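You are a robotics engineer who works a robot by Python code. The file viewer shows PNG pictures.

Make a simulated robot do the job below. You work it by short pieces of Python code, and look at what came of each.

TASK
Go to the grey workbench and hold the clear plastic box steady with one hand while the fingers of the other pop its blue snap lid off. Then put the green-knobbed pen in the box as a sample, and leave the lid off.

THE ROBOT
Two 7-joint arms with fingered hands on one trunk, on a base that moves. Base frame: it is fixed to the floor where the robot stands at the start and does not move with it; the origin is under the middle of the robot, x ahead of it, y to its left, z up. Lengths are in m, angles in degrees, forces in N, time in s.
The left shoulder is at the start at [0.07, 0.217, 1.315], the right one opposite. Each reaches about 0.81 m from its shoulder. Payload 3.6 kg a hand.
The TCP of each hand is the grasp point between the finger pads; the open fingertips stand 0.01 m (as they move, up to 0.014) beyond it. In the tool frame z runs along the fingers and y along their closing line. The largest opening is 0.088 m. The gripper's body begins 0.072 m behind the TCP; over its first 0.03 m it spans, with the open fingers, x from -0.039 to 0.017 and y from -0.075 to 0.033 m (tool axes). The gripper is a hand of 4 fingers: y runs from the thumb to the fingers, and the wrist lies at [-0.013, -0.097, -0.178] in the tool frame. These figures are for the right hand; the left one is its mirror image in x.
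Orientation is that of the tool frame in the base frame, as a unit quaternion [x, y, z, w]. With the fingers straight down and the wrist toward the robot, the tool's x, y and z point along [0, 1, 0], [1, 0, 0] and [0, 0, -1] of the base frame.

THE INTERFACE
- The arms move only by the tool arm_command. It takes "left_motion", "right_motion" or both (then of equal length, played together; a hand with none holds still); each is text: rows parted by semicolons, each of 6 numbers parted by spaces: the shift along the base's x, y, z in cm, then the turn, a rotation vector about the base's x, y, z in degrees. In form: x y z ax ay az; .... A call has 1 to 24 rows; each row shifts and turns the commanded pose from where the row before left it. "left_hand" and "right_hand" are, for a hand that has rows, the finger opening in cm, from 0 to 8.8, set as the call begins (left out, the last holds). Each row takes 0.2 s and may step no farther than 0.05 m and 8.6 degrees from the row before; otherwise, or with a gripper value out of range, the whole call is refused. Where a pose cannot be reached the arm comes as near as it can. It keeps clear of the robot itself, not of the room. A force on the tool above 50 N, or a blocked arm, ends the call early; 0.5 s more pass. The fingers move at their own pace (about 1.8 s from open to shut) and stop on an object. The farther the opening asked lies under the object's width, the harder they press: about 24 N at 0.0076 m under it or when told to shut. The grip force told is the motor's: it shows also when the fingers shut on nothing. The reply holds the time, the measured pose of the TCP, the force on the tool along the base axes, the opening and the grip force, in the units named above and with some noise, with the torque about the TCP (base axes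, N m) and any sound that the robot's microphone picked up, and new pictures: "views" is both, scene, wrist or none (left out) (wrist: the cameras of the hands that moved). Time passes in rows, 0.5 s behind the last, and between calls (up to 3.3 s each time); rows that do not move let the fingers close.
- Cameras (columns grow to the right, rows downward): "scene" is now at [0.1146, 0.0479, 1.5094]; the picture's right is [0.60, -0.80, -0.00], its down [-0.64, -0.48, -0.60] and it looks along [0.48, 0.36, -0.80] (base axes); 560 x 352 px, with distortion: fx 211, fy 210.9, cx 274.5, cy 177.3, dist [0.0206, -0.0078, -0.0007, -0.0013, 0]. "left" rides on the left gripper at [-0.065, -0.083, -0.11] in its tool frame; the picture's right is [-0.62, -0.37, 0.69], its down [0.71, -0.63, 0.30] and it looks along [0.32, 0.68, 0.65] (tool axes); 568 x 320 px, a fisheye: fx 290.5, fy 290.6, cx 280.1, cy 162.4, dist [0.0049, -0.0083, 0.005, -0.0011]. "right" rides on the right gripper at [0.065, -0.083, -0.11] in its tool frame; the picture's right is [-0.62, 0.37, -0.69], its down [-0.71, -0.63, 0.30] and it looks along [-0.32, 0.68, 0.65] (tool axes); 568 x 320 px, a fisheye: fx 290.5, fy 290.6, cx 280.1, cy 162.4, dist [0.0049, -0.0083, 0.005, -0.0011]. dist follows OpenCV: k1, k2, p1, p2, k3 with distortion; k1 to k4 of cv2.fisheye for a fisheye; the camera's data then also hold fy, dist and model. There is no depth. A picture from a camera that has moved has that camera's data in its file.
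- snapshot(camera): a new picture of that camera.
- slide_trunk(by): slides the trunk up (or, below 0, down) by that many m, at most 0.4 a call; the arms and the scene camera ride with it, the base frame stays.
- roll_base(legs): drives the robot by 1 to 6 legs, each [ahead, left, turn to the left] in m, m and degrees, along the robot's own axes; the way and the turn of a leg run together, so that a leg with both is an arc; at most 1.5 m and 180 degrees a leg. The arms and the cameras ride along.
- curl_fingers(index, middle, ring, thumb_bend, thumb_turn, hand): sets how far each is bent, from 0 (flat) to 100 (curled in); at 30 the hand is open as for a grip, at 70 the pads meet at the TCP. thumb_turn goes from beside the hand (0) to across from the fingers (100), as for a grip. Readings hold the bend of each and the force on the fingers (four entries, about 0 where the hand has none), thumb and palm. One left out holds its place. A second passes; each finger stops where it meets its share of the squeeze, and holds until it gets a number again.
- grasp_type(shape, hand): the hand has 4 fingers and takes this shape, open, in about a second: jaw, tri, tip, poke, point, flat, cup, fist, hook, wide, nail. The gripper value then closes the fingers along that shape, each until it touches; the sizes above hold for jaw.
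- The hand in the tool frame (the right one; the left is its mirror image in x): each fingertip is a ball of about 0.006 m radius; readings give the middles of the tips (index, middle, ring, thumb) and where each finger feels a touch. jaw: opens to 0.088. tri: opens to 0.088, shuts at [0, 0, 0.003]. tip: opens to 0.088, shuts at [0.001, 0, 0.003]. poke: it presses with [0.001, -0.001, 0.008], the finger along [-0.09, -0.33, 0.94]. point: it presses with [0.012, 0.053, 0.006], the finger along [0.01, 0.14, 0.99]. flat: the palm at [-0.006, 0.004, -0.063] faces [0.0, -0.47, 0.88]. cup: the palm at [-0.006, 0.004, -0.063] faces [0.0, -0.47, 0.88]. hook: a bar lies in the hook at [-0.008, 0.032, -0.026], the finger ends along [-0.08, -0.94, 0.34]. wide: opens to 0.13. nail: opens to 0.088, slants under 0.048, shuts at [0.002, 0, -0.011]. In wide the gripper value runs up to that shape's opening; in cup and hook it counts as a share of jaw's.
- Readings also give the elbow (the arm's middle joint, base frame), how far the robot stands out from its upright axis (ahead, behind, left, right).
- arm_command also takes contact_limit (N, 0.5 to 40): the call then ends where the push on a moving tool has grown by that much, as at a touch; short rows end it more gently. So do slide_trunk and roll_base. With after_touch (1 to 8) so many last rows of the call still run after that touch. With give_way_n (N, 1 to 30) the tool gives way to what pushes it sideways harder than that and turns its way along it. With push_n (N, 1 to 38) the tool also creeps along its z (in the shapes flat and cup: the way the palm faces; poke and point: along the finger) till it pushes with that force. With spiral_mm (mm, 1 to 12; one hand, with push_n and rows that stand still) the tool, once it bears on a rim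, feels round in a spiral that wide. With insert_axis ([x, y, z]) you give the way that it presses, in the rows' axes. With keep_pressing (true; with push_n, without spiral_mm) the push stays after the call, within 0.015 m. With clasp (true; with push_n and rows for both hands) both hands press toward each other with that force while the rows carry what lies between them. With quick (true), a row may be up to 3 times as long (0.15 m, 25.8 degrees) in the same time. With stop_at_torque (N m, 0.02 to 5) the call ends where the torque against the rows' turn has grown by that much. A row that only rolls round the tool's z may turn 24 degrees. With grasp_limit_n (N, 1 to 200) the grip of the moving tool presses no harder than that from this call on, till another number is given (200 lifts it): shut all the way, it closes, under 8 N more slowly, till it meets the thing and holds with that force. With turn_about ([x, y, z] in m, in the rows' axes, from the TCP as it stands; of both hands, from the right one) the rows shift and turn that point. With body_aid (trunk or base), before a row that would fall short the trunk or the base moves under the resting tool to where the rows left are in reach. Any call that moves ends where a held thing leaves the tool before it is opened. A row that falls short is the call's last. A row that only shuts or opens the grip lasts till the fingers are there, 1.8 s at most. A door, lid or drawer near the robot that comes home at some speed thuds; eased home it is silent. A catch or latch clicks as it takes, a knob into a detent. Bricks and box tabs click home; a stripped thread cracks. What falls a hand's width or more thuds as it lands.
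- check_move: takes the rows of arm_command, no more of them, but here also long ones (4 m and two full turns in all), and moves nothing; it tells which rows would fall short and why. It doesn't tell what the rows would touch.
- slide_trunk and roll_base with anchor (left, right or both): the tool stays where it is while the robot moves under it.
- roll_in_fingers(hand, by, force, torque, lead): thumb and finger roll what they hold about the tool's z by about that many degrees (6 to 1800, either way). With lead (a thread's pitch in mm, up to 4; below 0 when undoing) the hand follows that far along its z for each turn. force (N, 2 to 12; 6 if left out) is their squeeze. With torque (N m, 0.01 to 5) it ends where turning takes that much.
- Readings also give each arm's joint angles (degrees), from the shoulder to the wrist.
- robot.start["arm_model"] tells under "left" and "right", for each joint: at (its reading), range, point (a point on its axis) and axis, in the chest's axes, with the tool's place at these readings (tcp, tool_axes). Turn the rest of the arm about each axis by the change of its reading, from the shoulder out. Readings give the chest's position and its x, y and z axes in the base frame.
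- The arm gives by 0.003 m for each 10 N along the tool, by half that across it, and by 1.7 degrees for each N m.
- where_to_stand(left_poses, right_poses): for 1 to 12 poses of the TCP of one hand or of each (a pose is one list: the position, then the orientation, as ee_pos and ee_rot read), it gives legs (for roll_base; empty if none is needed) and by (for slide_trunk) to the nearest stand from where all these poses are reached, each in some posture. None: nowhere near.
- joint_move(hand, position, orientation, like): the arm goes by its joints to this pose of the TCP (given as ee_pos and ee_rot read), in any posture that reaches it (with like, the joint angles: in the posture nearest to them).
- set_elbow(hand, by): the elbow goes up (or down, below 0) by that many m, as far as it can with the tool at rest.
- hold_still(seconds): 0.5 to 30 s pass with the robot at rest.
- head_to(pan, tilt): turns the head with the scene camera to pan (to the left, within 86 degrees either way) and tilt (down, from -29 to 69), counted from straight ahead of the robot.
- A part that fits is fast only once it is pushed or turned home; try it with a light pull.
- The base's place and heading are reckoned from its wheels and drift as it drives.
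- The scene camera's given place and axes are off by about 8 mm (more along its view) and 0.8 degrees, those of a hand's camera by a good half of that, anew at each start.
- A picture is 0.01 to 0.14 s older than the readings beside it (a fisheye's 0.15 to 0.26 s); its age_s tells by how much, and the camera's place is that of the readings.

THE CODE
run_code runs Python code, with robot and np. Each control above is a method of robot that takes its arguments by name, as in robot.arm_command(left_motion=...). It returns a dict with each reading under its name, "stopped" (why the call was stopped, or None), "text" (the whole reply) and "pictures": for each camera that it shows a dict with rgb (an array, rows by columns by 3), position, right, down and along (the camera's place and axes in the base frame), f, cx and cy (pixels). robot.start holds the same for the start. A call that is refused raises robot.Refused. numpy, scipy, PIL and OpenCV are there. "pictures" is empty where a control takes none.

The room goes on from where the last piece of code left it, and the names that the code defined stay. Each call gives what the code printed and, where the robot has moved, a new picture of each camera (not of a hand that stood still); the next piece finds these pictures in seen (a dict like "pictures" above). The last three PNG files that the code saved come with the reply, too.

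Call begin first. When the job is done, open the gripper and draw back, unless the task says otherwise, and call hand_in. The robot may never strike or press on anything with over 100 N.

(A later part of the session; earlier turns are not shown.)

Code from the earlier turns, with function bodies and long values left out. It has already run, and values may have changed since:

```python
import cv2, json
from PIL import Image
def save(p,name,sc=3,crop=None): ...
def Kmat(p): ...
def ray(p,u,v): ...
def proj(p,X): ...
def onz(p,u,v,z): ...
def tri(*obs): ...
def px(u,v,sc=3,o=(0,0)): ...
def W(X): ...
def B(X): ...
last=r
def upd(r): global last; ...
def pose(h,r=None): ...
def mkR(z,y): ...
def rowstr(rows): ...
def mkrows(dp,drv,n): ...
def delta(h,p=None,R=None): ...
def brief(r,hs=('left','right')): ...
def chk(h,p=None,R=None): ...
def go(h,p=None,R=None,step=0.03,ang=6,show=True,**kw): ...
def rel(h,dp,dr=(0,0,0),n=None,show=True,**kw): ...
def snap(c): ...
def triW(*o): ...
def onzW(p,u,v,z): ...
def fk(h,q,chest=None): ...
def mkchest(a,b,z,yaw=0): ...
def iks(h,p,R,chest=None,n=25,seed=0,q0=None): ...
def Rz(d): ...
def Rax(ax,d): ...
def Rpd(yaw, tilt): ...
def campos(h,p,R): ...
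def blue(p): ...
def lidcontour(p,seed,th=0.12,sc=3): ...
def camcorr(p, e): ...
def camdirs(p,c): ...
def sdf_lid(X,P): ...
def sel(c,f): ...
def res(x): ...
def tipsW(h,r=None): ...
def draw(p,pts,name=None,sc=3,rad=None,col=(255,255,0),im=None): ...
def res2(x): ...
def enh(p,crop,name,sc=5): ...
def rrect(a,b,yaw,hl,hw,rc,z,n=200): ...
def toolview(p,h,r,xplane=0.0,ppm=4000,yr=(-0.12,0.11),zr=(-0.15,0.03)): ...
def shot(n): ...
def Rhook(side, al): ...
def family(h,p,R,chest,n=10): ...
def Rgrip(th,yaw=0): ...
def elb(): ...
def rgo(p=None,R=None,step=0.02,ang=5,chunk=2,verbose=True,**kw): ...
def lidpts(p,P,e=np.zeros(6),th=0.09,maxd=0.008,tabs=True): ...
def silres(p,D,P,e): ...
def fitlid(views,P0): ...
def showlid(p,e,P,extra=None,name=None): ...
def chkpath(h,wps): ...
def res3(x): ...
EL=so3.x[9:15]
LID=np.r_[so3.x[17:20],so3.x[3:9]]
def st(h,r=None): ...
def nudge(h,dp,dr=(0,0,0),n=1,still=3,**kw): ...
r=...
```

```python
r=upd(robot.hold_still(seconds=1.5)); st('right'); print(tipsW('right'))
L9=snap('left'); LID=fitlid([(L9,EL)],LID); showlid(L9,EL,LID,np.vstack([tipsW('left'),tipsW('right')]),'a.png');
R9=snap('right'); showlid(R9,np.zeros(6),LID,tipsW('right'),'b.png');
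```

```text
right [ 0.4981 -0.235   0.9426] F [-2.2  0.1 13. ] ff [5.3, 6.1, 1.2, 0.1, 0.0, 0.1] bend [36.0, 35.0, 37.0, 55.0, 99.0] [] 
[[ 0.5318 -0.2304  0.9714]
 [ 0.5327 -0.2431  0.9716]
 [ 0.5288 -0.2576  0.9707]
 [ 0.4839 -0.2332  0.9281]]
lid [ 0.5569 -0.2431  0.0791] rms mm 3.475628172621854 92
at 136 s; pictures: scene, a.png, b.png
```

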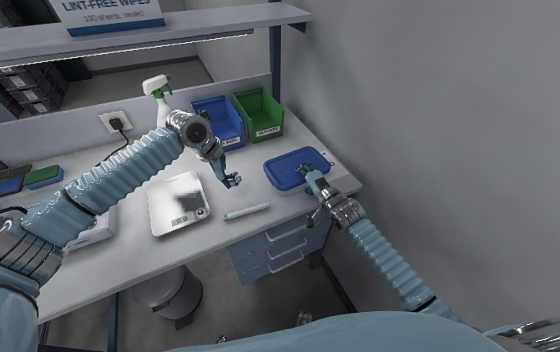

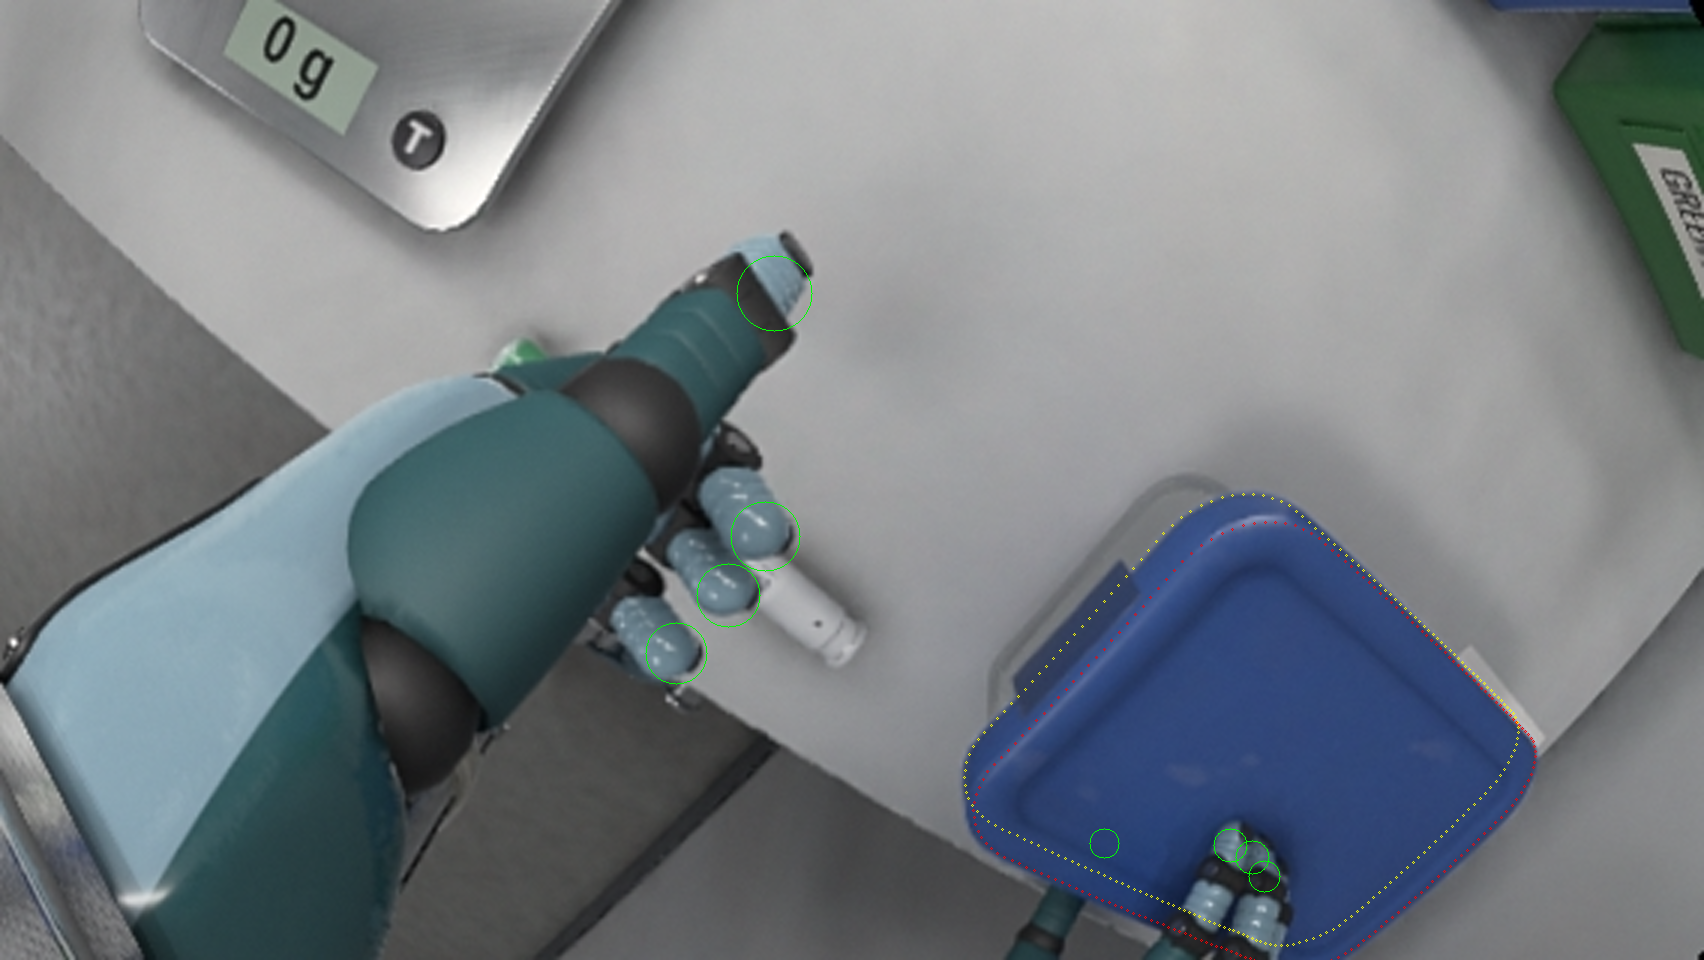

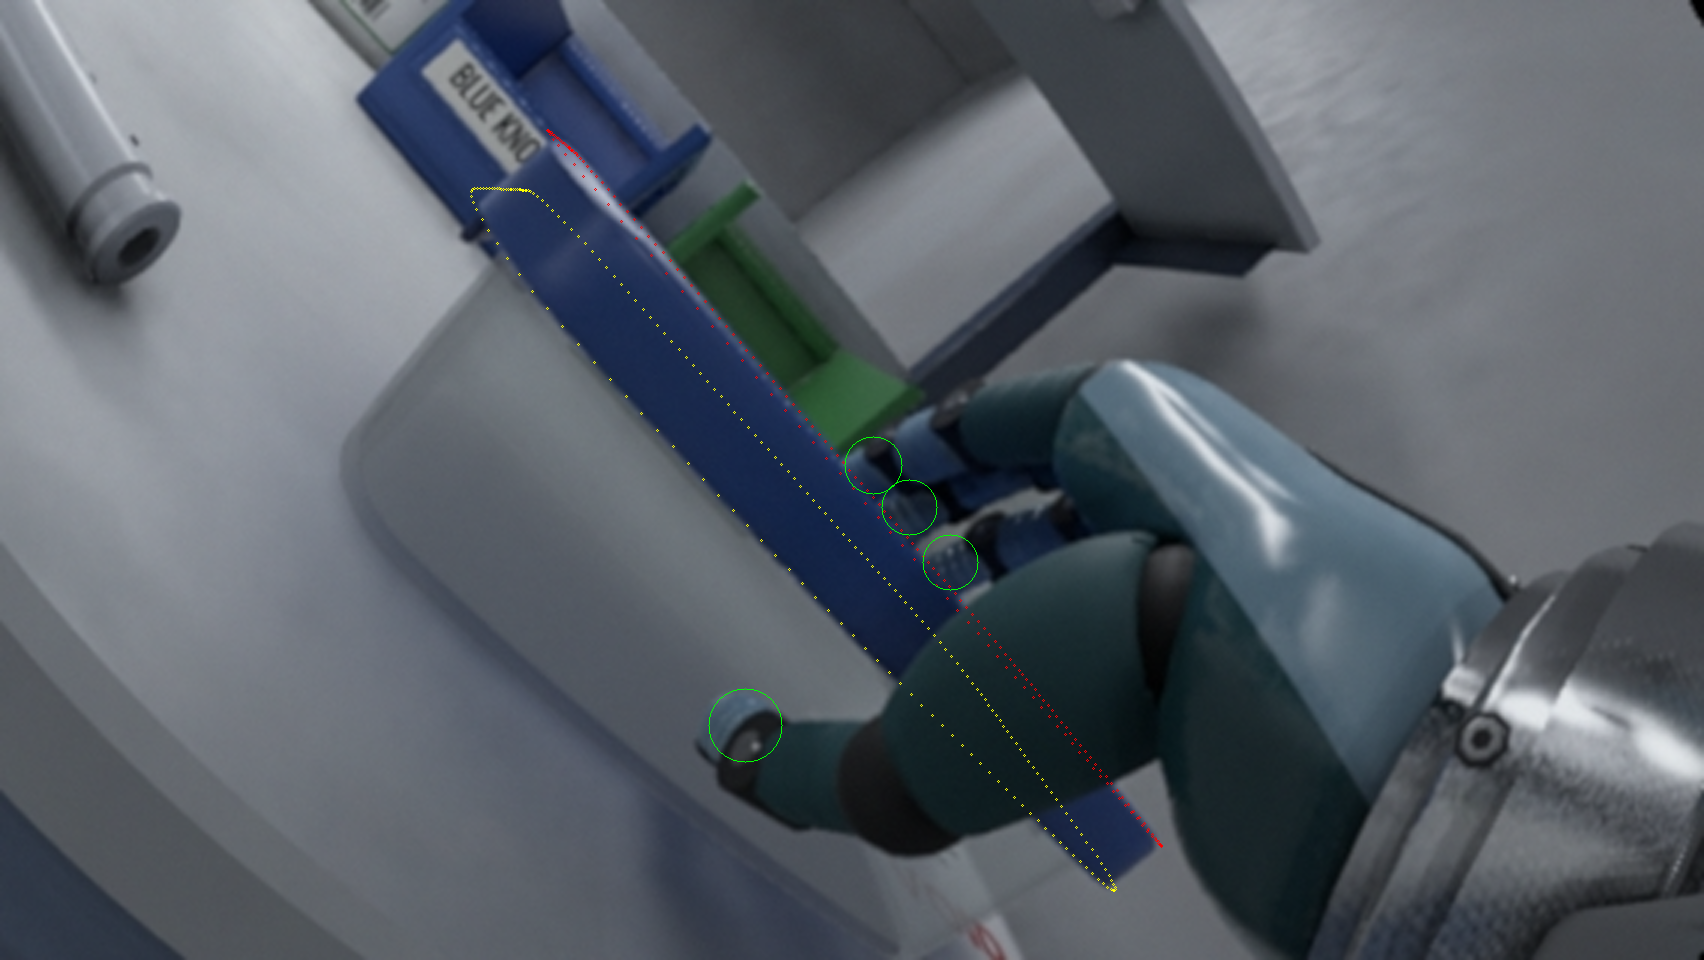

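```python
r=nudge('right',[0,0,0.026],n=6)
r=upd(robot.grasp_type(shape='jaw',hand='right')); 
r=nudge('right',[0,0,0],still=6,right_hand=6.4); print(r['right_shape'],r['right_fingertips']); print(tipsW('right'))
L9=snap('left'); LID=fitlid([(L9,EL)],LID)
```

```text
right [ 0.4988 -0.2361  0.957 ] F [ 0.5  0.9 -0.1] ff [0.0, 0.0, 0.1, 0.0, 0.0, 0.0] bend [39.0, 39.0, 40.0, 52.0, 99.0] [] 
right [ 0.4988 -0.2361  0.9569] F [0.1 0.4 0. ] ff [0.1, 0.0, 0.0, 0.0, 0.1, 0.0] bend [41.0, 41.0, 41.0, 41.0, 99.0] [] 
jaw [[0.0045, 0.0384, 0.0028], [-0.0089, 0.0379, 0.0034], [-0.0227, 0.0392, 0.0001], [-0.0005, -0.0395, 0.0021]]
[[ 0.53   -0.2318  0.9794]
 [ 0.53   -0.2452  0.9786]
 [ 0.5288 -0.259   0.982 ]
 [ 0.4699 -0.2364  0.9299]]
lid [ 0.5586 -0.2359  0.1157] rms mm 2.298511762147134 120
at 140 s; pictures: scene, right
```

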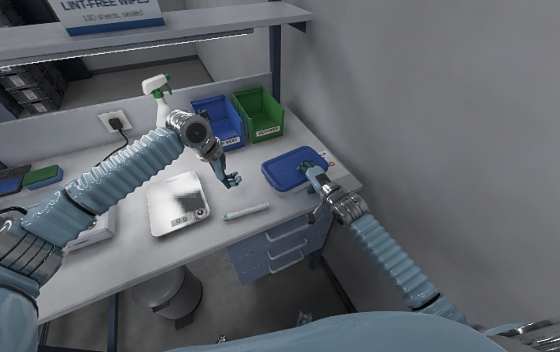

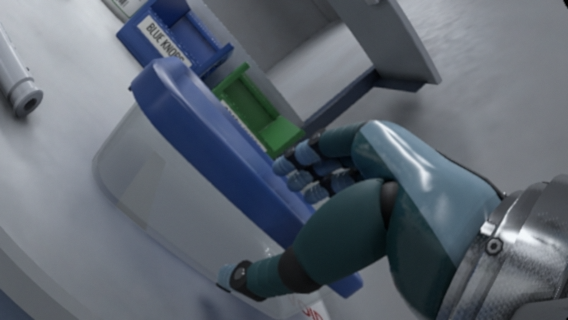

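```python
LID=fitlid([(L9,EL)],LID)
showlid(L9,EL,LID,np.vstack([tipsW('left'),tipsW('right')]),'a.png');
R10=snap('right'); 
im=np.hstack([cv2.resize(np.ascontiguousarray(p['rgb'][50:130,110:200]),None,fx=10,fy=10,interpolation=cv2.INTER_CUBIC) for p in(R9,R10)]); Image.fromarray(np.clip(im*1.5,0,255).astype(np.uint8)).save('b.png')
r=upd(robot.hold_still(seconds=0.5))
```

```text
lid [ 0.5586 -0.236   0.1155] rms mm 2.408828169817311 120
at 141 s; pictures: scene, a.png, b.png
```

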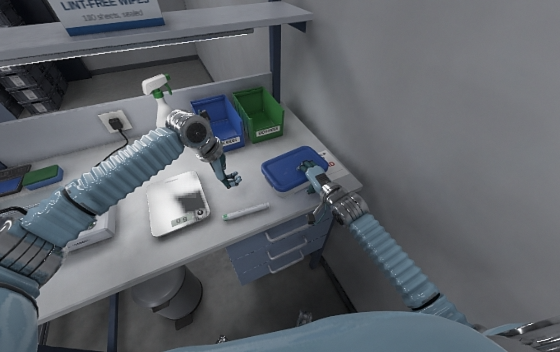

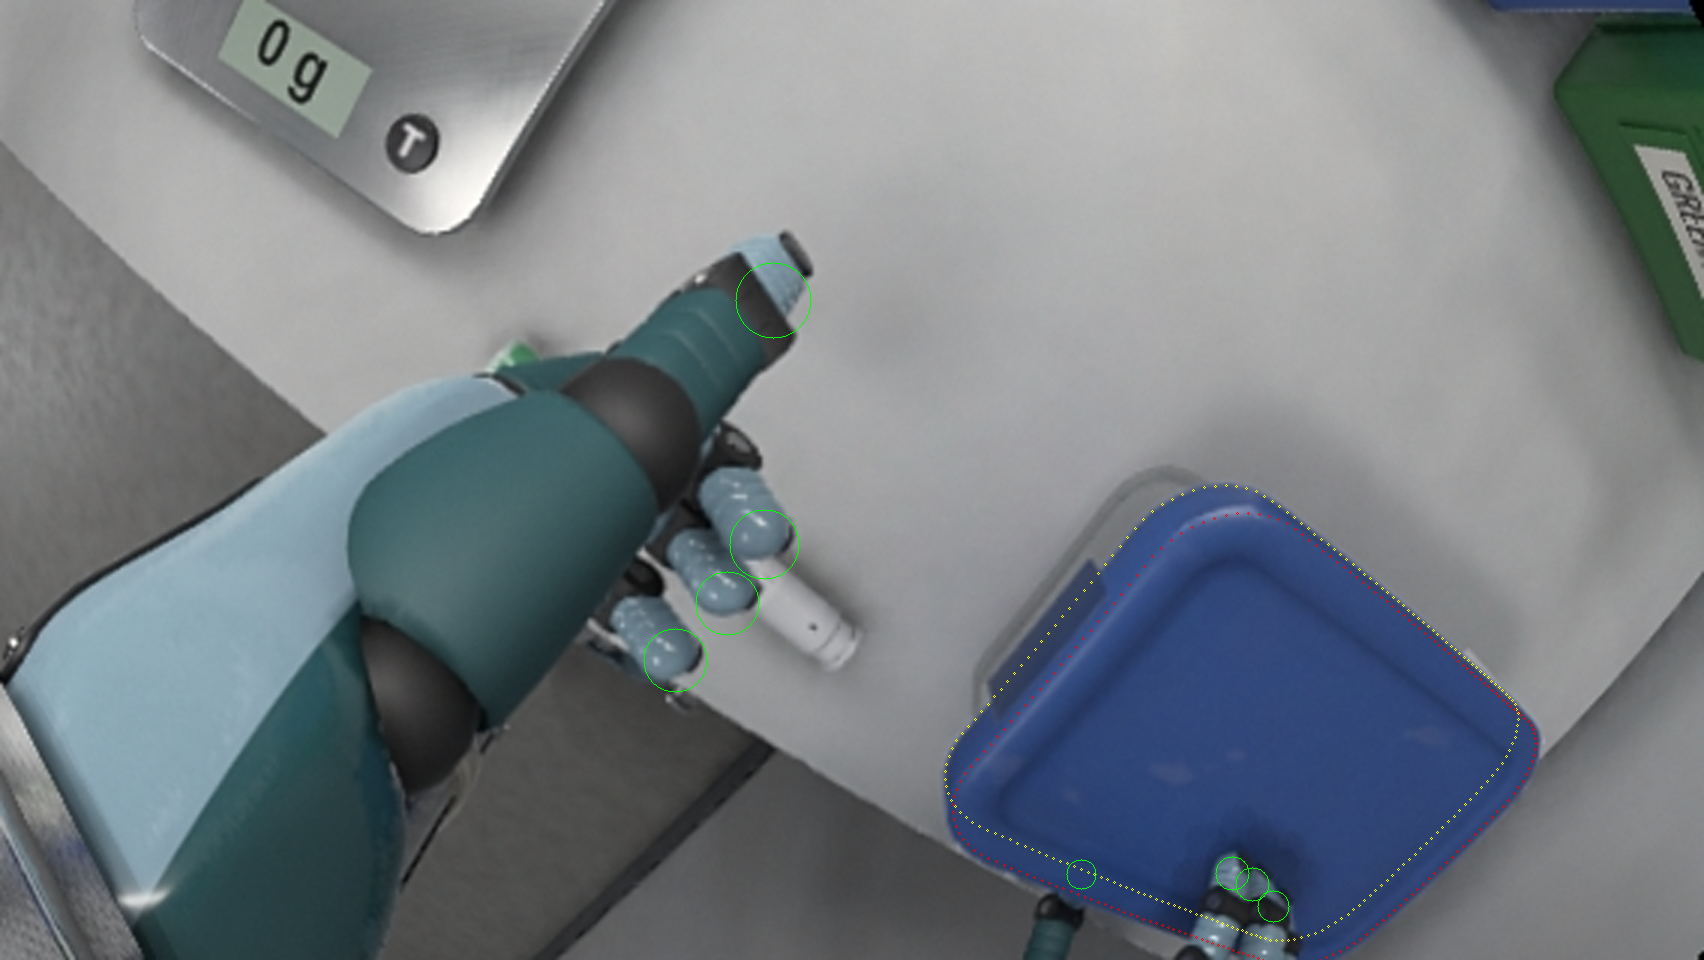

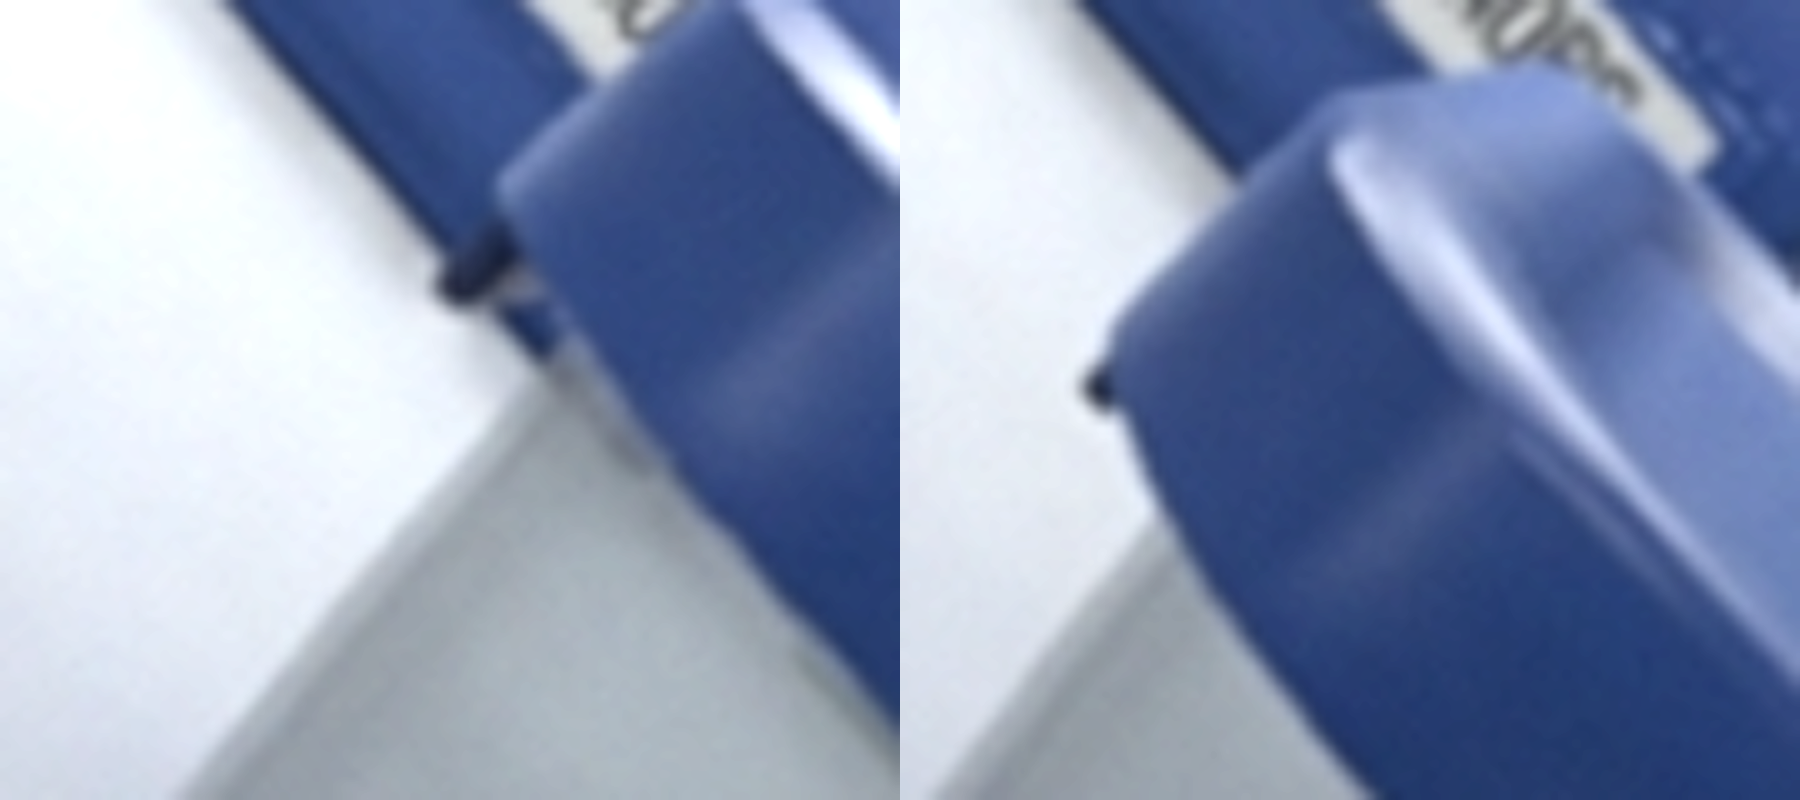

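```python
def bx(u,v,z,P=None):
    P=LID if P is None else P; c,sn=np.cos(P[2]),np.sin(P[2]); return np.array([P[0]+c*u-sn*v,P[1]+sn*u+c*v,z])
def tobx(X,P=None):
    P=LID if P is None else P; X=np.atleast_2d(X); c,sn=np.cos(P[2]),np.sin(P[2]); da=X[:,0]-P[0]; db=X[:,1]-P[1]
    return np.stack([c*da+sn*db,-sn*da+c*db,X[:,2]],1)
yaw=np.degrees(LID[2]); Rh=Rpd(yaw,40)
th=np.array(last['right_fingertips'][3])
r=rgo(bx(-0.069,0.008,0.928)-Rh@th,Rh,step=0.005,chunk=6,contact_limit=2); print(tobx(tipsW('right')))
r=rel('right',[0,0,-0.012],n=8,contact_limit=2.5,show=False); st('right')
for i in range(8):
    r=nudge('right',[0,0,-0.003],n=2,still=2)
    if W(r['right_wrist_force'])[2]>15: break
print(tobx(tipsW('right')))
```

```text
elbow b: [-0.312]
right p [ 0.5177 -0.2331  0.9556] z [ 0.64  0.08 -0.76] y [0.76 0.09 0.65] F [ 0.4  0.7 -0.2] open 0.0637 grip 0.0 ff [0.0, 0.0, 0.0, 0.0, 0.0, 0.0]
    q [4.1, 37.1, -22.2, 104.3, 21.0, -15.8, 15.2] elb [ 0.011 -0.312  1.039] bend [41.0, 41.0, 41.0, 41.0, 99.0]
   > right joints allow a turn about the tool's z of: [30.0, -20.0]
   > stops so far: 1
[[-0.0091  0.0122  0.9782]
 [-0.0091 -0.0012  0.9774]
 [-0.0101 -0.015   0.9808]
 [-0.0691  0.0069  0.9285]]
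right [ 0.5182 -0.2319  0.9493] F [ 0.9 -0.5  1.8] ff [0.9, 0.8, 0.0, 0.0, 0.0, 0.1] bend [41.0, 41.0, 41.0, 41.0, 99.0] [] stopped in row 8 (right hand): the force on the tool changed by as much as was asked; the commanded pose now lies on the row's line, as far along as the tool got
right [ 0.517  -0.2326  0.949 ] F [-0.3 -0.1  4.6] ff [2.3, 2.5, 0.1, 0.1, 0.1, 0.0] bend [40.0, 40.0, 41.0, 41.0, 99.0] [] 
right [ 0.5175 -0.2319  0.9472] F [-0.2  0.1  6.7] ff [2.4, 4.7, 0.0, 0.0, 0.0, 0.0] bend [41.0, 40.0, 41.0, 41.0, 99.0] [] 
right [ 0.5177 -0.2318  0.9468] F [ 1.3 -0.1 10.2] ff [3.4, 6.3, 0.0, 0.0, 0.1, 0.2] bend [41.0, 40.0, 41.0, 41.0, 99.0] [] 
right [ 0.5184 -0.2329  0.9473] F [ 0.5  0.5 12.2] ff [4.8, 7.6, 0.0, 0.0, 0.0, 0.0] bend [40.0, 40.0, 41.0, 41.0, 99.0] [] 
right [ 0.5183 -0.2331  0.9472] F [ 0.9  0.1 14.6] ff [4.5, 11.1, 0.0, 0.0, 0.0, 0.0] bend [41.0, 40.0, 41.0, 41.0, 99.0] [] 
right [ 0.5179 -0.2335  0.946 ] F [-0.1 -1.4 19.1] ff [6.7, 12.0, 0.0, 0.0, 0.0, 0.1] bend [40.0, 40.0, 41.0, 41.0, 99.0] [] 
[[-0.0092  0.0128  0.9699]
 [-0.0084 -0.0012  0.9705]
 [-0.011  -0.0152  0.9726]
 [-0.0678  0.0062  0.9178]]
at 151 s; pictures: scene, right
```

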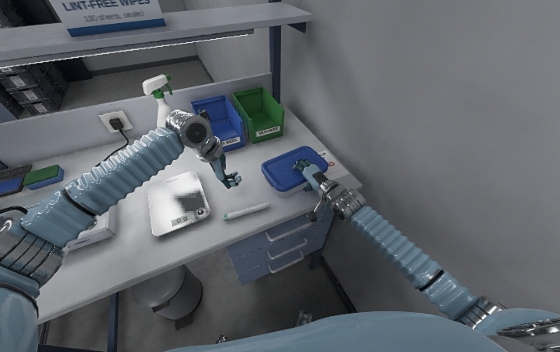

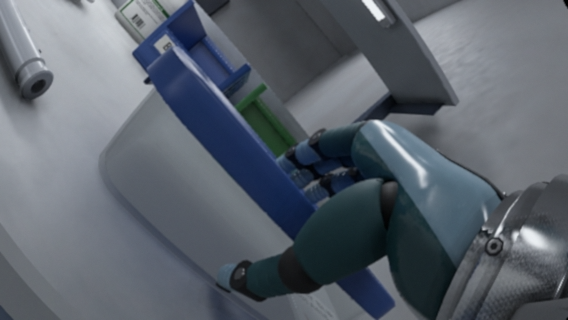

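```python
for op in(6.05,5.7,5.35):
    r=nudge('right',[0,0,0],still=5,right_hand=op); print(tobx(tipsW('right'))[[1,3]],r['right_grip_force'])
    if r['right_finger forces'][4]>2: break
r=upd(robot.hold_still(seconds=1.5)); st('right')
L10=snap('left'); LID=fitlid([(L10,EL)],LID); print(elb())
```

```text
right [ 0.518  -0.2324  0.9461] F [ 1.9  0.6 19. ] ff [7.7, 11.2, 1.0, 0.0, 0.7, 0.0] bend [41.0, 40.0, 43.0, 43.0, 99.0] [] 
[[-0.0097  0.0001  0.9702]
 [-0.0654  0.0079  0.9196]] 0.0
right [ 0.5167 -0.2333  0.9429] F [-4.  -0.5 16.3] ff [7.7, 7.0, 2.5, 0.0, 2.0, 0.0] bend [38.0, 37.0, 41.0, 46.0, 100.0] [] 
[[-0.0085 -0.0019  0.9693]
 [-0.064   0.0069  0.9197]] 5.0
right [ 0.5167 -0.2333  0.9429] F [-3.3 -0.9 16.4] ff [7.6, 7.0, 2.3, 0.1, 1.9, 0.0] bend [38.0, 37.0, 41.0, 46.0, 100.0] [] 
[[-0.0085 -0.002   0.9692]
 [-0.064   0.007   0.9197]] 4.2
right [ 0.5167 -0.2333  0.9429] F [-2.6 -0.2 16.3] ff [7.6, 7.1, 2.6, 0.1, 1.9, 0.0] bend [38.0, 37.0, 41.0, 46.0, 100.0] [] 
lid [ 0.5601 -0.2358  0.1198] rms mm 1.1762440995499965 109
[ 0.0085 -0.307   1.0336]
at 162 s; pictures: scene, right
```

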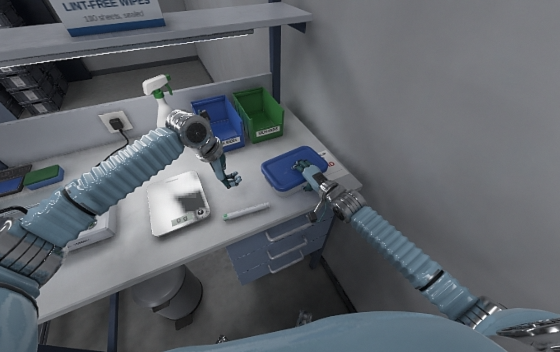

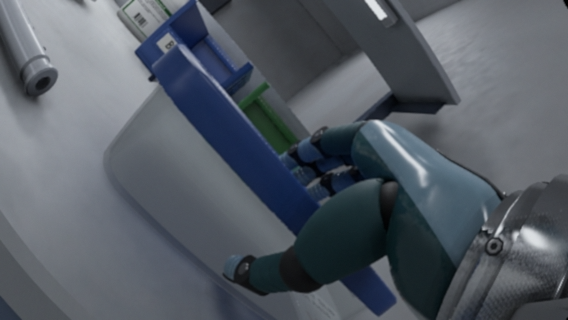

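```python
yaw=np.degrees(LID[2]); RL=Rz(yaw)@Rhook(1,60)
tl=np.array(last['left_fingertips']); tmid=(tl[0]+tl[2])/2
p1=bx(0,0.135,0.98)-RL@tmid; p2=bx(0,0.125,0.932)-RL@tmid; p3=bx(0,0.099,0.932)-RL@tmid
chkpath('left',[(p1,RL),(p2,RL),(p3,RL)])
r=go('left',p1,RL,step=0.015,contact_limit=3)
r=go('left',p2,RL,step=0.008,contact_limit=2); print(tobx(tipsW('left'))); st('right')
L11=snap('left'); showlid(L11,EL,LID,tipsW('left'),'a.png'); R11=snap('right'); save(R11,'b.png')
```

```text
every row is in reach
left fingertips at the last pose, as now bent (base frame): [[0.55, 0.192, 0.93], [0.539, 0.179, 0.925], [0.528, 0.171, 0.931], [0.562, 0.233, 0.93]]
left p [ 0.5572 -0.1283  0.9965] z [ 0.1  -0.86 -0.5 ] y [-0.06  0.49 -0.87] F [-0.2  0.1 -0.4] open 0.0399 grip 0.1 ff [0.0, 0.0, 0.0, 0.1, 0.0, 0.0]
    q [65.0, 17.8, -70.3, 74.0, 71.1, -71.6, 162.0] elb [0.38  0.261 1.16 ] bend [59.0, 53.0, 58.0, 77.0, 13.0]
   > right_touch: [[0.0048, 0.0384, 0.0049], [-0.0092, 0.0425, 0.0075], [-0.0222, 0.0363, 0.0032], [-0.0001, -0.0294, 0.0065]]
   > left joints allow a turn about the tool's z of: [130.0, -40.0]
   > stops so far: 1
left p [ 0.5576 -0.1335  0.9476] z [ 0.1  -0.86 -0.5 ] y [-0.06  0.5  -0.87] F [0.4 0.8 0.2] open 0.0399 grip 0.1 ff [0.1, 0.0, 0.0, 0.0, 0.1, 0.0]
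    q [62.1, 15.0, -73.0, 67.9, 69.9, -66.3, 159.9] elb [0.376 0.247 1.143] bend [59.0, 53.0, 58.0, 77.0, 13.0]
   > right_touch: [[0.0049, 0.0386, 0.0047], [-0.0086, 0.0414, 0.0079], [-0.0233, 0.0366, 0.0028], [-0.0001, -0.0288, 0.0063]]
   > left joints allow a turn about the tool's z of: [120.0, -70.0]
   > stops so far: 1
[[ 0.0165  0.1277  0.9307]
 [ 0.      0.1246  0.926 ]
 [-0.014   0.1262  0.9311]
 [ 0.0513  0.152   0.9309]]
right [ 0.5166 -0.2332  0.9429] F [-3.3 -0.5 15.9] ff [7.5, 7.3, 2.3, 0.0, 1.8, 0.0] bend [38.0, 37.0, 40.0, 46.0, 100.0] []
at 171 s; pictures: scene, left, a.png, b.png
```

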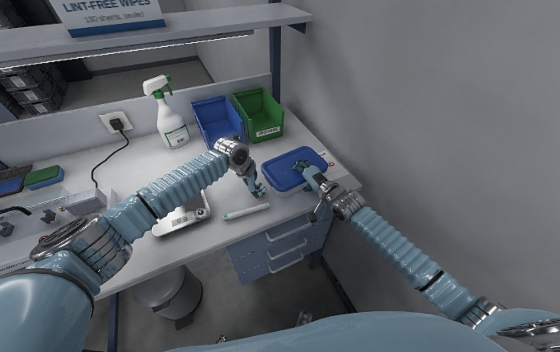

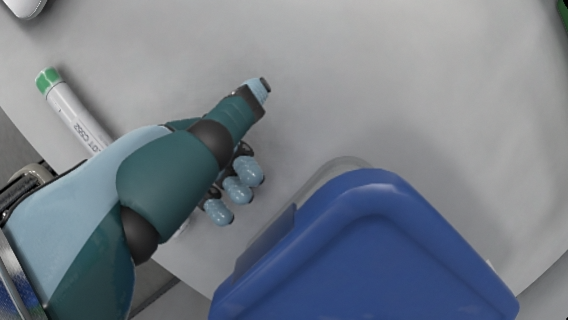

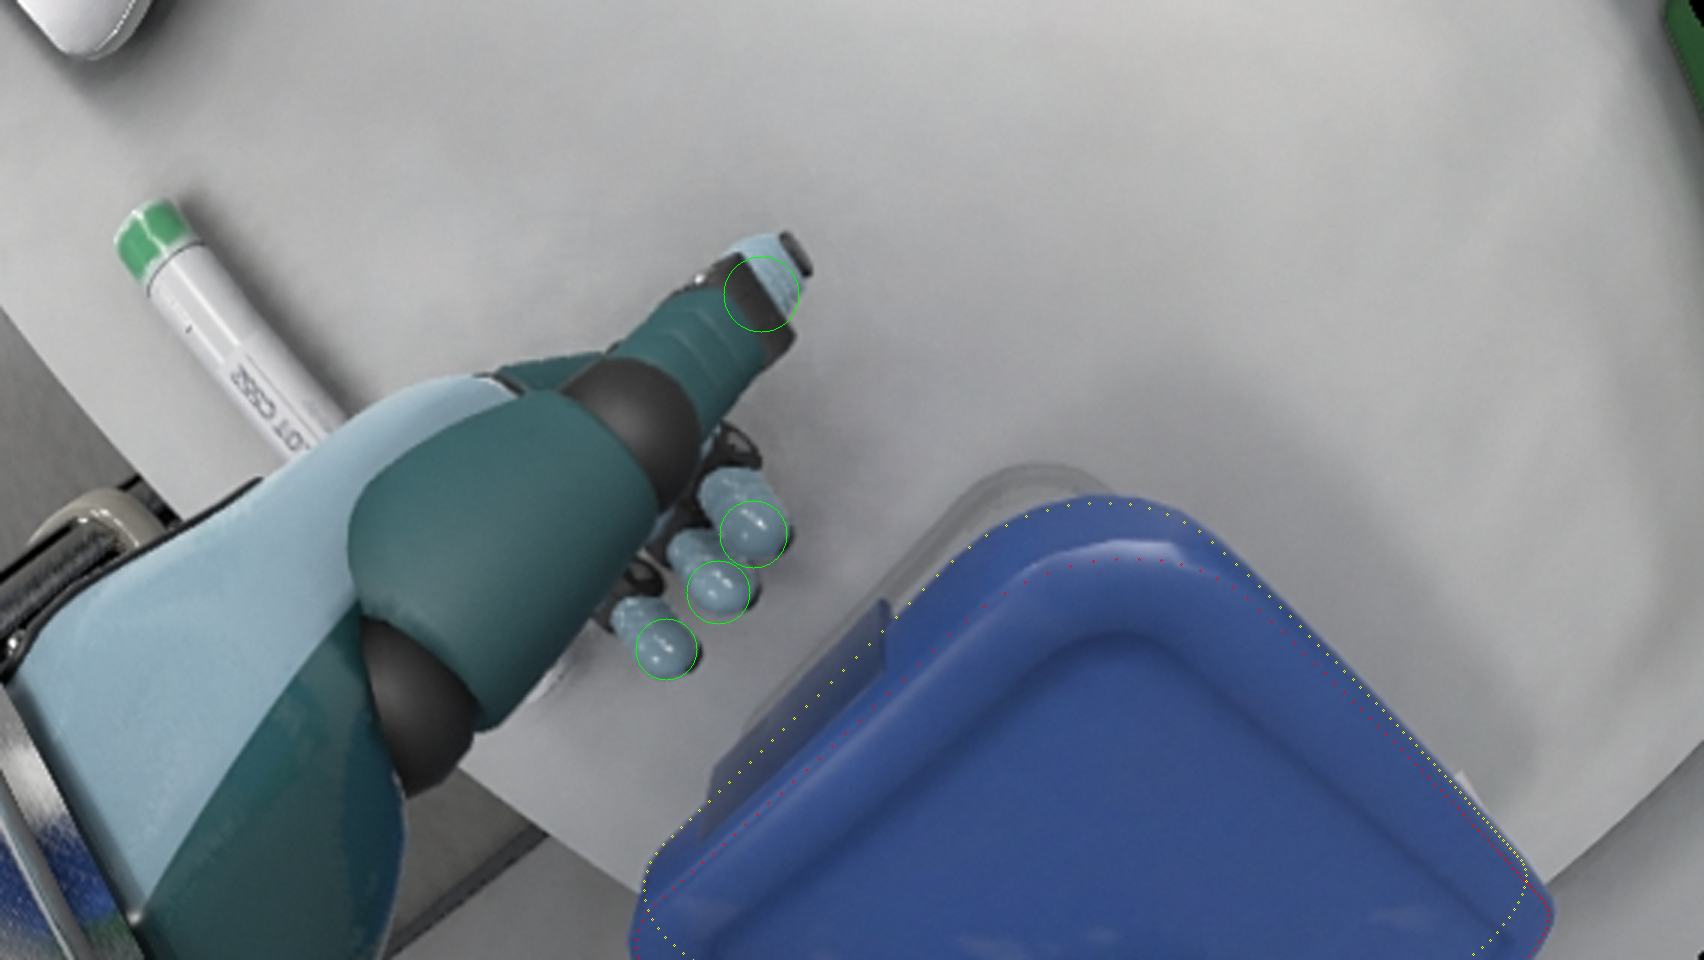

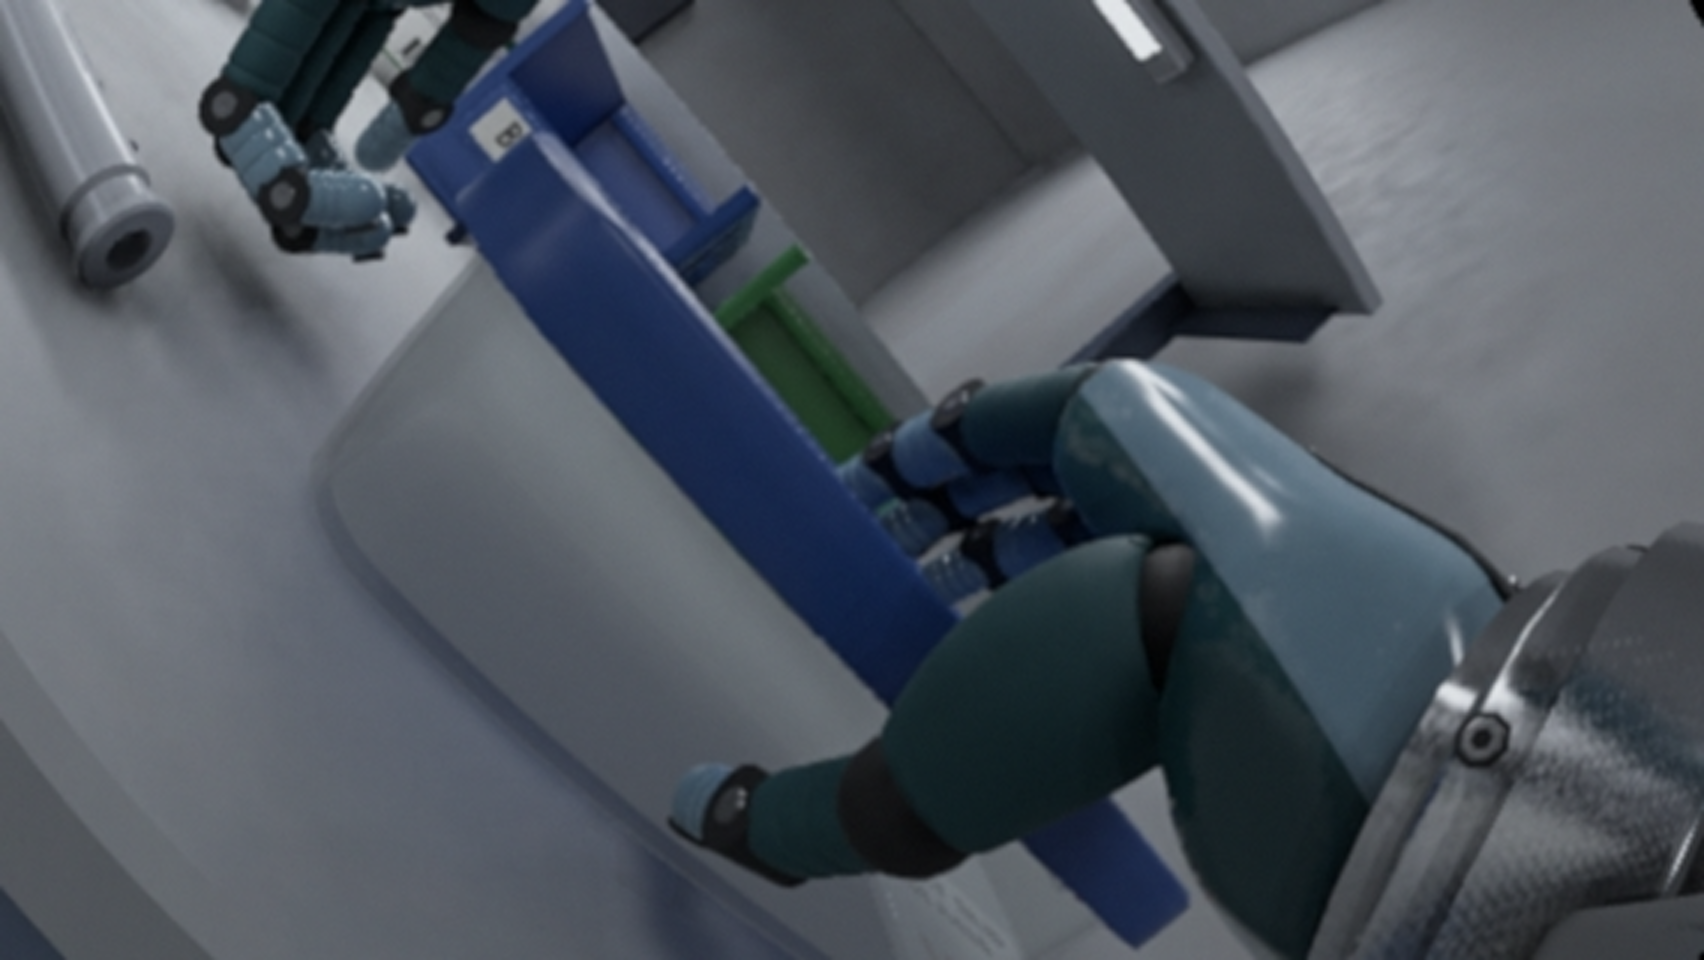

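```python
ev=bx(0,1,0)-bx(0,0,0); eu=bx(1,0,0)-bx(0,0,0); ez=np.array([0,0,1.])
def rzoom(crop=(60,10,220,140),sc=7,g=1.5):
    p=snap('right'); im=cv2.resize(np.ascontiguousarray(p['rgb'][crop[1]:crop[3],crop[0]:crop[2]]),None,fx=sc,fy=sc,interpolation=cv2.INTER_CUBIC)
    return np.clip(im*g,0,255).astype(np.uint8)
r=rel('left',-0.016*ev,n=6,contact_limit=2,show=False); st('left'); print(tobx(tipsW('left'))[:3])
if not r['stopped']:
    r=rel('left',-0.012*ev,n=12,contact_limit=1.5,show=False); st('left'); print(tobx(tipsW('left'))[:3])
st('right'); Image.fromarray(rzoom()).save('a.png')
```

```text
left [ 0.56   -0.1512  0.9482] F [-0.  -1.3  0.2] ff [0.0, 0.1, 0.0, 0.0, 0.0, 0.1] bend [59.0, 53.0, 58.0, 77.0, 13.0] [] 
[[ 0.0168  0.1098  0.9312]
 [ 0.0003  0.1067  0.9265]
 [-0.0137  0.1082  0.9317]]
left [ 0.5612 -0.1573  0.9471] F [ 0.   0.2 -0.5] ff [0.0, 0.0, 0.0, 0.0, 0.1, 0.0] bend [59.0, 52.0, 58.0, 77.0, 13.0] [] stopped in row 9 (left hand): the force on the tool changed by as much as was asked; the commanded pose now lies on the row's line, as far along as the tool got
[[ 0.0173  0.1035  0.9302]
 [ 0.0008  0.1005  0.9255]
 [-0.0132  0.102   0.9307]]
right [ 0.5188 -0.2341  0.9462] F [ 2.6 -0.1  4.7] ff [3.8, 2.2, 0.2, 0.1, 1.8, 0.1] bend [40.0, 39.0, 42.0, 45.0, 99.0] [] stopped in row 9 (left hand): the force on the tool changed by as much as was asked; the commanded pose now lies on the row's line, as far along as the tool got
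at 177 s; pictures: scene, left, a.png
```

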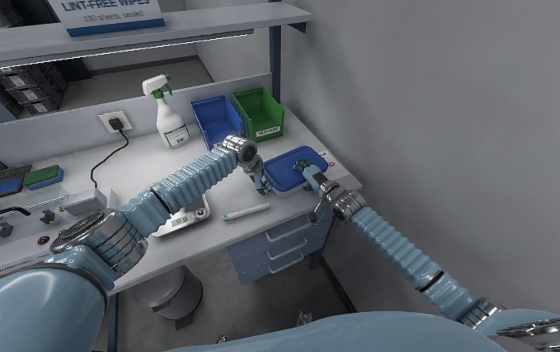

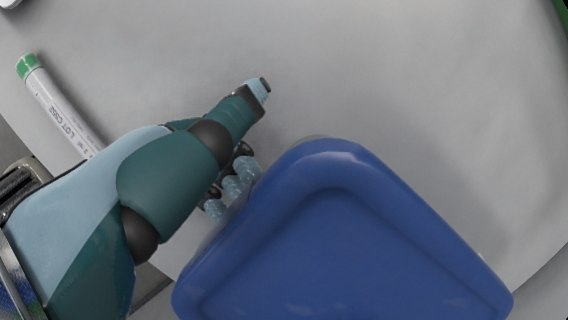

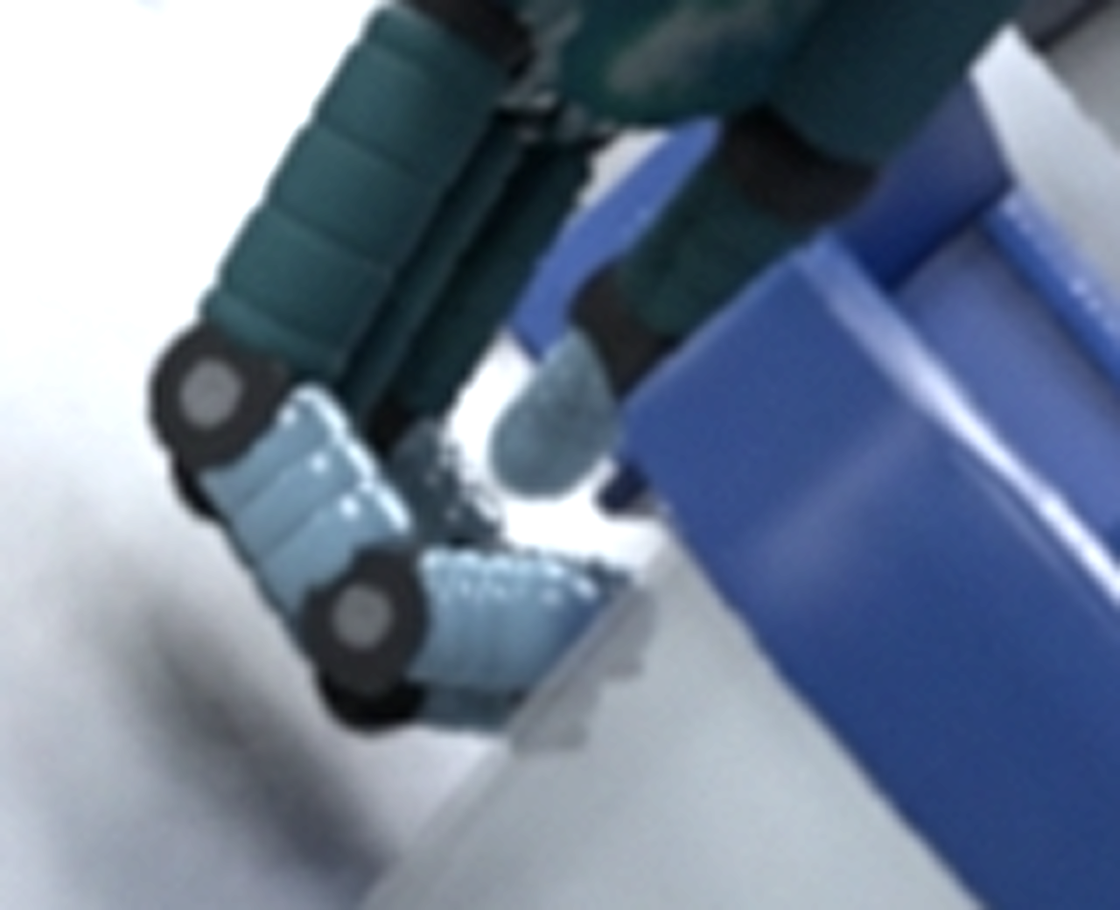

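```python
for i in range(8):
    r=nudge('right',[0,0,-0.003],n=2,still=2)
    if W(r['right_wrist_force'])[2]>17: break
def mf(h):
    k=h+'_mean force'; return W(last[k] if k in last else last[h+'_wrist_force'])
def both():
    print('   L F',mf('left').round(1),'R F',mf('right').round(1),'Rff',last['right_finger forces'],'tips',tobx(tipsW('left'))[:3,1:].ravel())
for i in range(12):
    r=nudge('left',0.001*ez); both()
    if mf('left')[2]<-2.5: break
Image.fromarray(rzoom()).save('a.png')
```

```text
right [ 0.5191 -0.2341  0.9458] F [-0.1 -0.   9.1] ff [5.2, 3.1, 0.6, 0.0, 2.6, 0.1] bend [40.0, 39.0, 42.0, 46.0, 100.0] [] 
right [ 0.5192 -0.2319  0.9454] F [-2.5 -0.2 11.5] ff [6.0, 4.3, 1.0, 0.1, 3.3, 0.0] bend [40.0, 39.0, 42.0, 46.0, 99.0] [] 
right [ 0.5194 -0.2328  0.9437] F [-2.2 -0.  14.5] ff [6.5, 4.7, 1.5, 0.0, 3.4, 0.0] bend [40.0, 38.0, 42.0, 47.0, 99.0] [] 
right [ 0.5164 -0.2331  0.9429] F [-2.  -0.6 17. ] ff [7.1, 5.6, 2.0, 0.0, 3.7, 0.0] bend [39.0, 38.0, 41.0, 47.0, 99.0] [] 
right [ 0.5171 -0.2341  0.9422] F [-3.4 -1.3 18.1] ff [8.2, 5.3, 2.6, 0.1, 4.9, 0.0] bend [38.0, 36.0, 40.0, 45.0, 100.0] [] 
left [ 0.5589 -0.1571  0.9497] F [-0.2  0.2  0.6] ff [0.1, 0.0, 0.1, 0.0, 0.1, 0.0] bend [59.0, 53.0, 58.0, 77.0, 13.0] [] 
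   L F [-0.1 -0.2 -0.1] R F [-3.5 -0.9 18.6] Rff [8.0, 5.3, 2.5, 0.0, 4.8, 0.0] tips [0.104  0.9328 0.101  0.9281 0.1025 0.9332]
left [ 0.5604 -0.1566  0.9501] F [0.  0.2 0.1] ff [0.0, 0.0, 0.1, 0.0, 0.0, 0.0] bend [59.0, 53.0, 58.0, 77.0, 13.0] [] 
   L F [ 0.1 -0.3  0.2] R F [-3.4 -0.9 18.2] Rff [8.1, 5.4, 2.5, 0.0, 4.6, 0.0] tips [0.1044 0.9332 0.1013 0.9285 0.1029 0.9336]
left [ 0.5584 -0.1567  0.952 ] F [ 0.4 -0.3  0. ] ff [0.0, 0.0, 0.1, 0.0, 0.0, 0.0] bend [59.0, 53.0, 58.0, 77.0, 13.0] [] 
   L F [-0.  -0.   0.2] R F [-3.3 -0.7 18.1] Rff [8.1, 5.4, 2.5, 0.1, 4.7, 0.0] tips [0.1045 0.9351 0.1014 0.9304 0.103  0.9355]
left [ 0.5589 -0.1566  0.9518] F [0.1 1.3 0.2] ff [0.1, 1.1, 0.1, 0.1, 0.0, 0.0] bend [59.0, 53.0, 58.0, 77.0, 13.0] [] 
   L F [0.3 0.6 0.1] R F [-3.6 -0.9 18.9] Rff [8.1, 5.4, 2.6, 0.1, 4.6, 0.1] tips [0.1046 0.9349 0.1015 0.9302 0.1031 0.9353]
left [ 0.5603 -0.1559  0.9526] F [ 1.3  1.2 -0.3] ff [0.0, 0.1, 0.1, 0.0, 0.0, 0.0] bend [59.0, 53.0, 58.0, 77.0, 13.0] [] 
   L F [-0.4  0.4 -0.5] R F [-3.3 -0.6 18.5] Rff [8.0, 5.5, 2.6, 0.1, 4.7, 0.1] tips [0.1051 0.9357 0.102  0.931  0.1036 0.9361]
left [ 0.5589 -0.157   0.954 ] F [-0.2 -0.1  0.3] ff [0.1, 0.1, 0.6, 0.0, 0.1, 0.0] bend [59.0, 53.0, 58.0, 77.0, 13.0] [] 
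   L F [ 0.2  0.1 -0.7] R F [-3.7 -0.4 18.5] Rff [8.2, 5.4, 2.4, 0.0, 4.7, 0.0] tips [0.1042 0.9371 0.1011 0.9324 0.1019 0.9384]
left [ 0.5592 -0.1554  0.9545] F [-0.7 -0.  -1.6] ff [0.2, 0.0, 1.3, 0.0, 0.0, 0.1] bend [59.0, 53.0, 57.0, 77.0, 13.0] [] 
   L F [ 0.3 -0.1 -1.3] R F [-3.5 -0.4 18.7] Rff [8.3, 5.5, 2.6, 0.1, 4.8, 0.0] tips [0.1057 0.9376 0.1027 0.9329 0.1049 0.9378]
left [ 0.5595 -0.1558  0.9547] F [-0.3  0.9 -2.7] ff [0.3, 0.2, 2.3, 0.0, 0.0, 0.0] bend [59.0, 53.0, 58.0, 77.0, 13.0] [] 
   L F [-0.6  0.3 -2.4] R F [-3.7 -0.1 18.6] Rff [8.1, 5.5, 2.5, 0.1, 4.6, 0.1] tips [0.1053 0.9378 0.1023 0.9331 0.1045 0.938 ]
left [ 0.5598 -0.1569  0.9554] F [ 1.2  0.7 -4.7] ff [0.6, 0.2, 4.2, 0.0, 0.1, 0.0] bend [59.0, 53.0, 58.0, 77.0, 13.0] [] 
   L F [ 0.4  0.4 -4. ] R F [-3.9 -0.3 18.9] Rff [8.3, 5.7, 2.7, 0.0, 4.4, 0.1] tips [0.1041 0.9384 0.1011 0.9337 0.1028 0.9396]
at 191 s; pictures: scene, right, left, a.png
```

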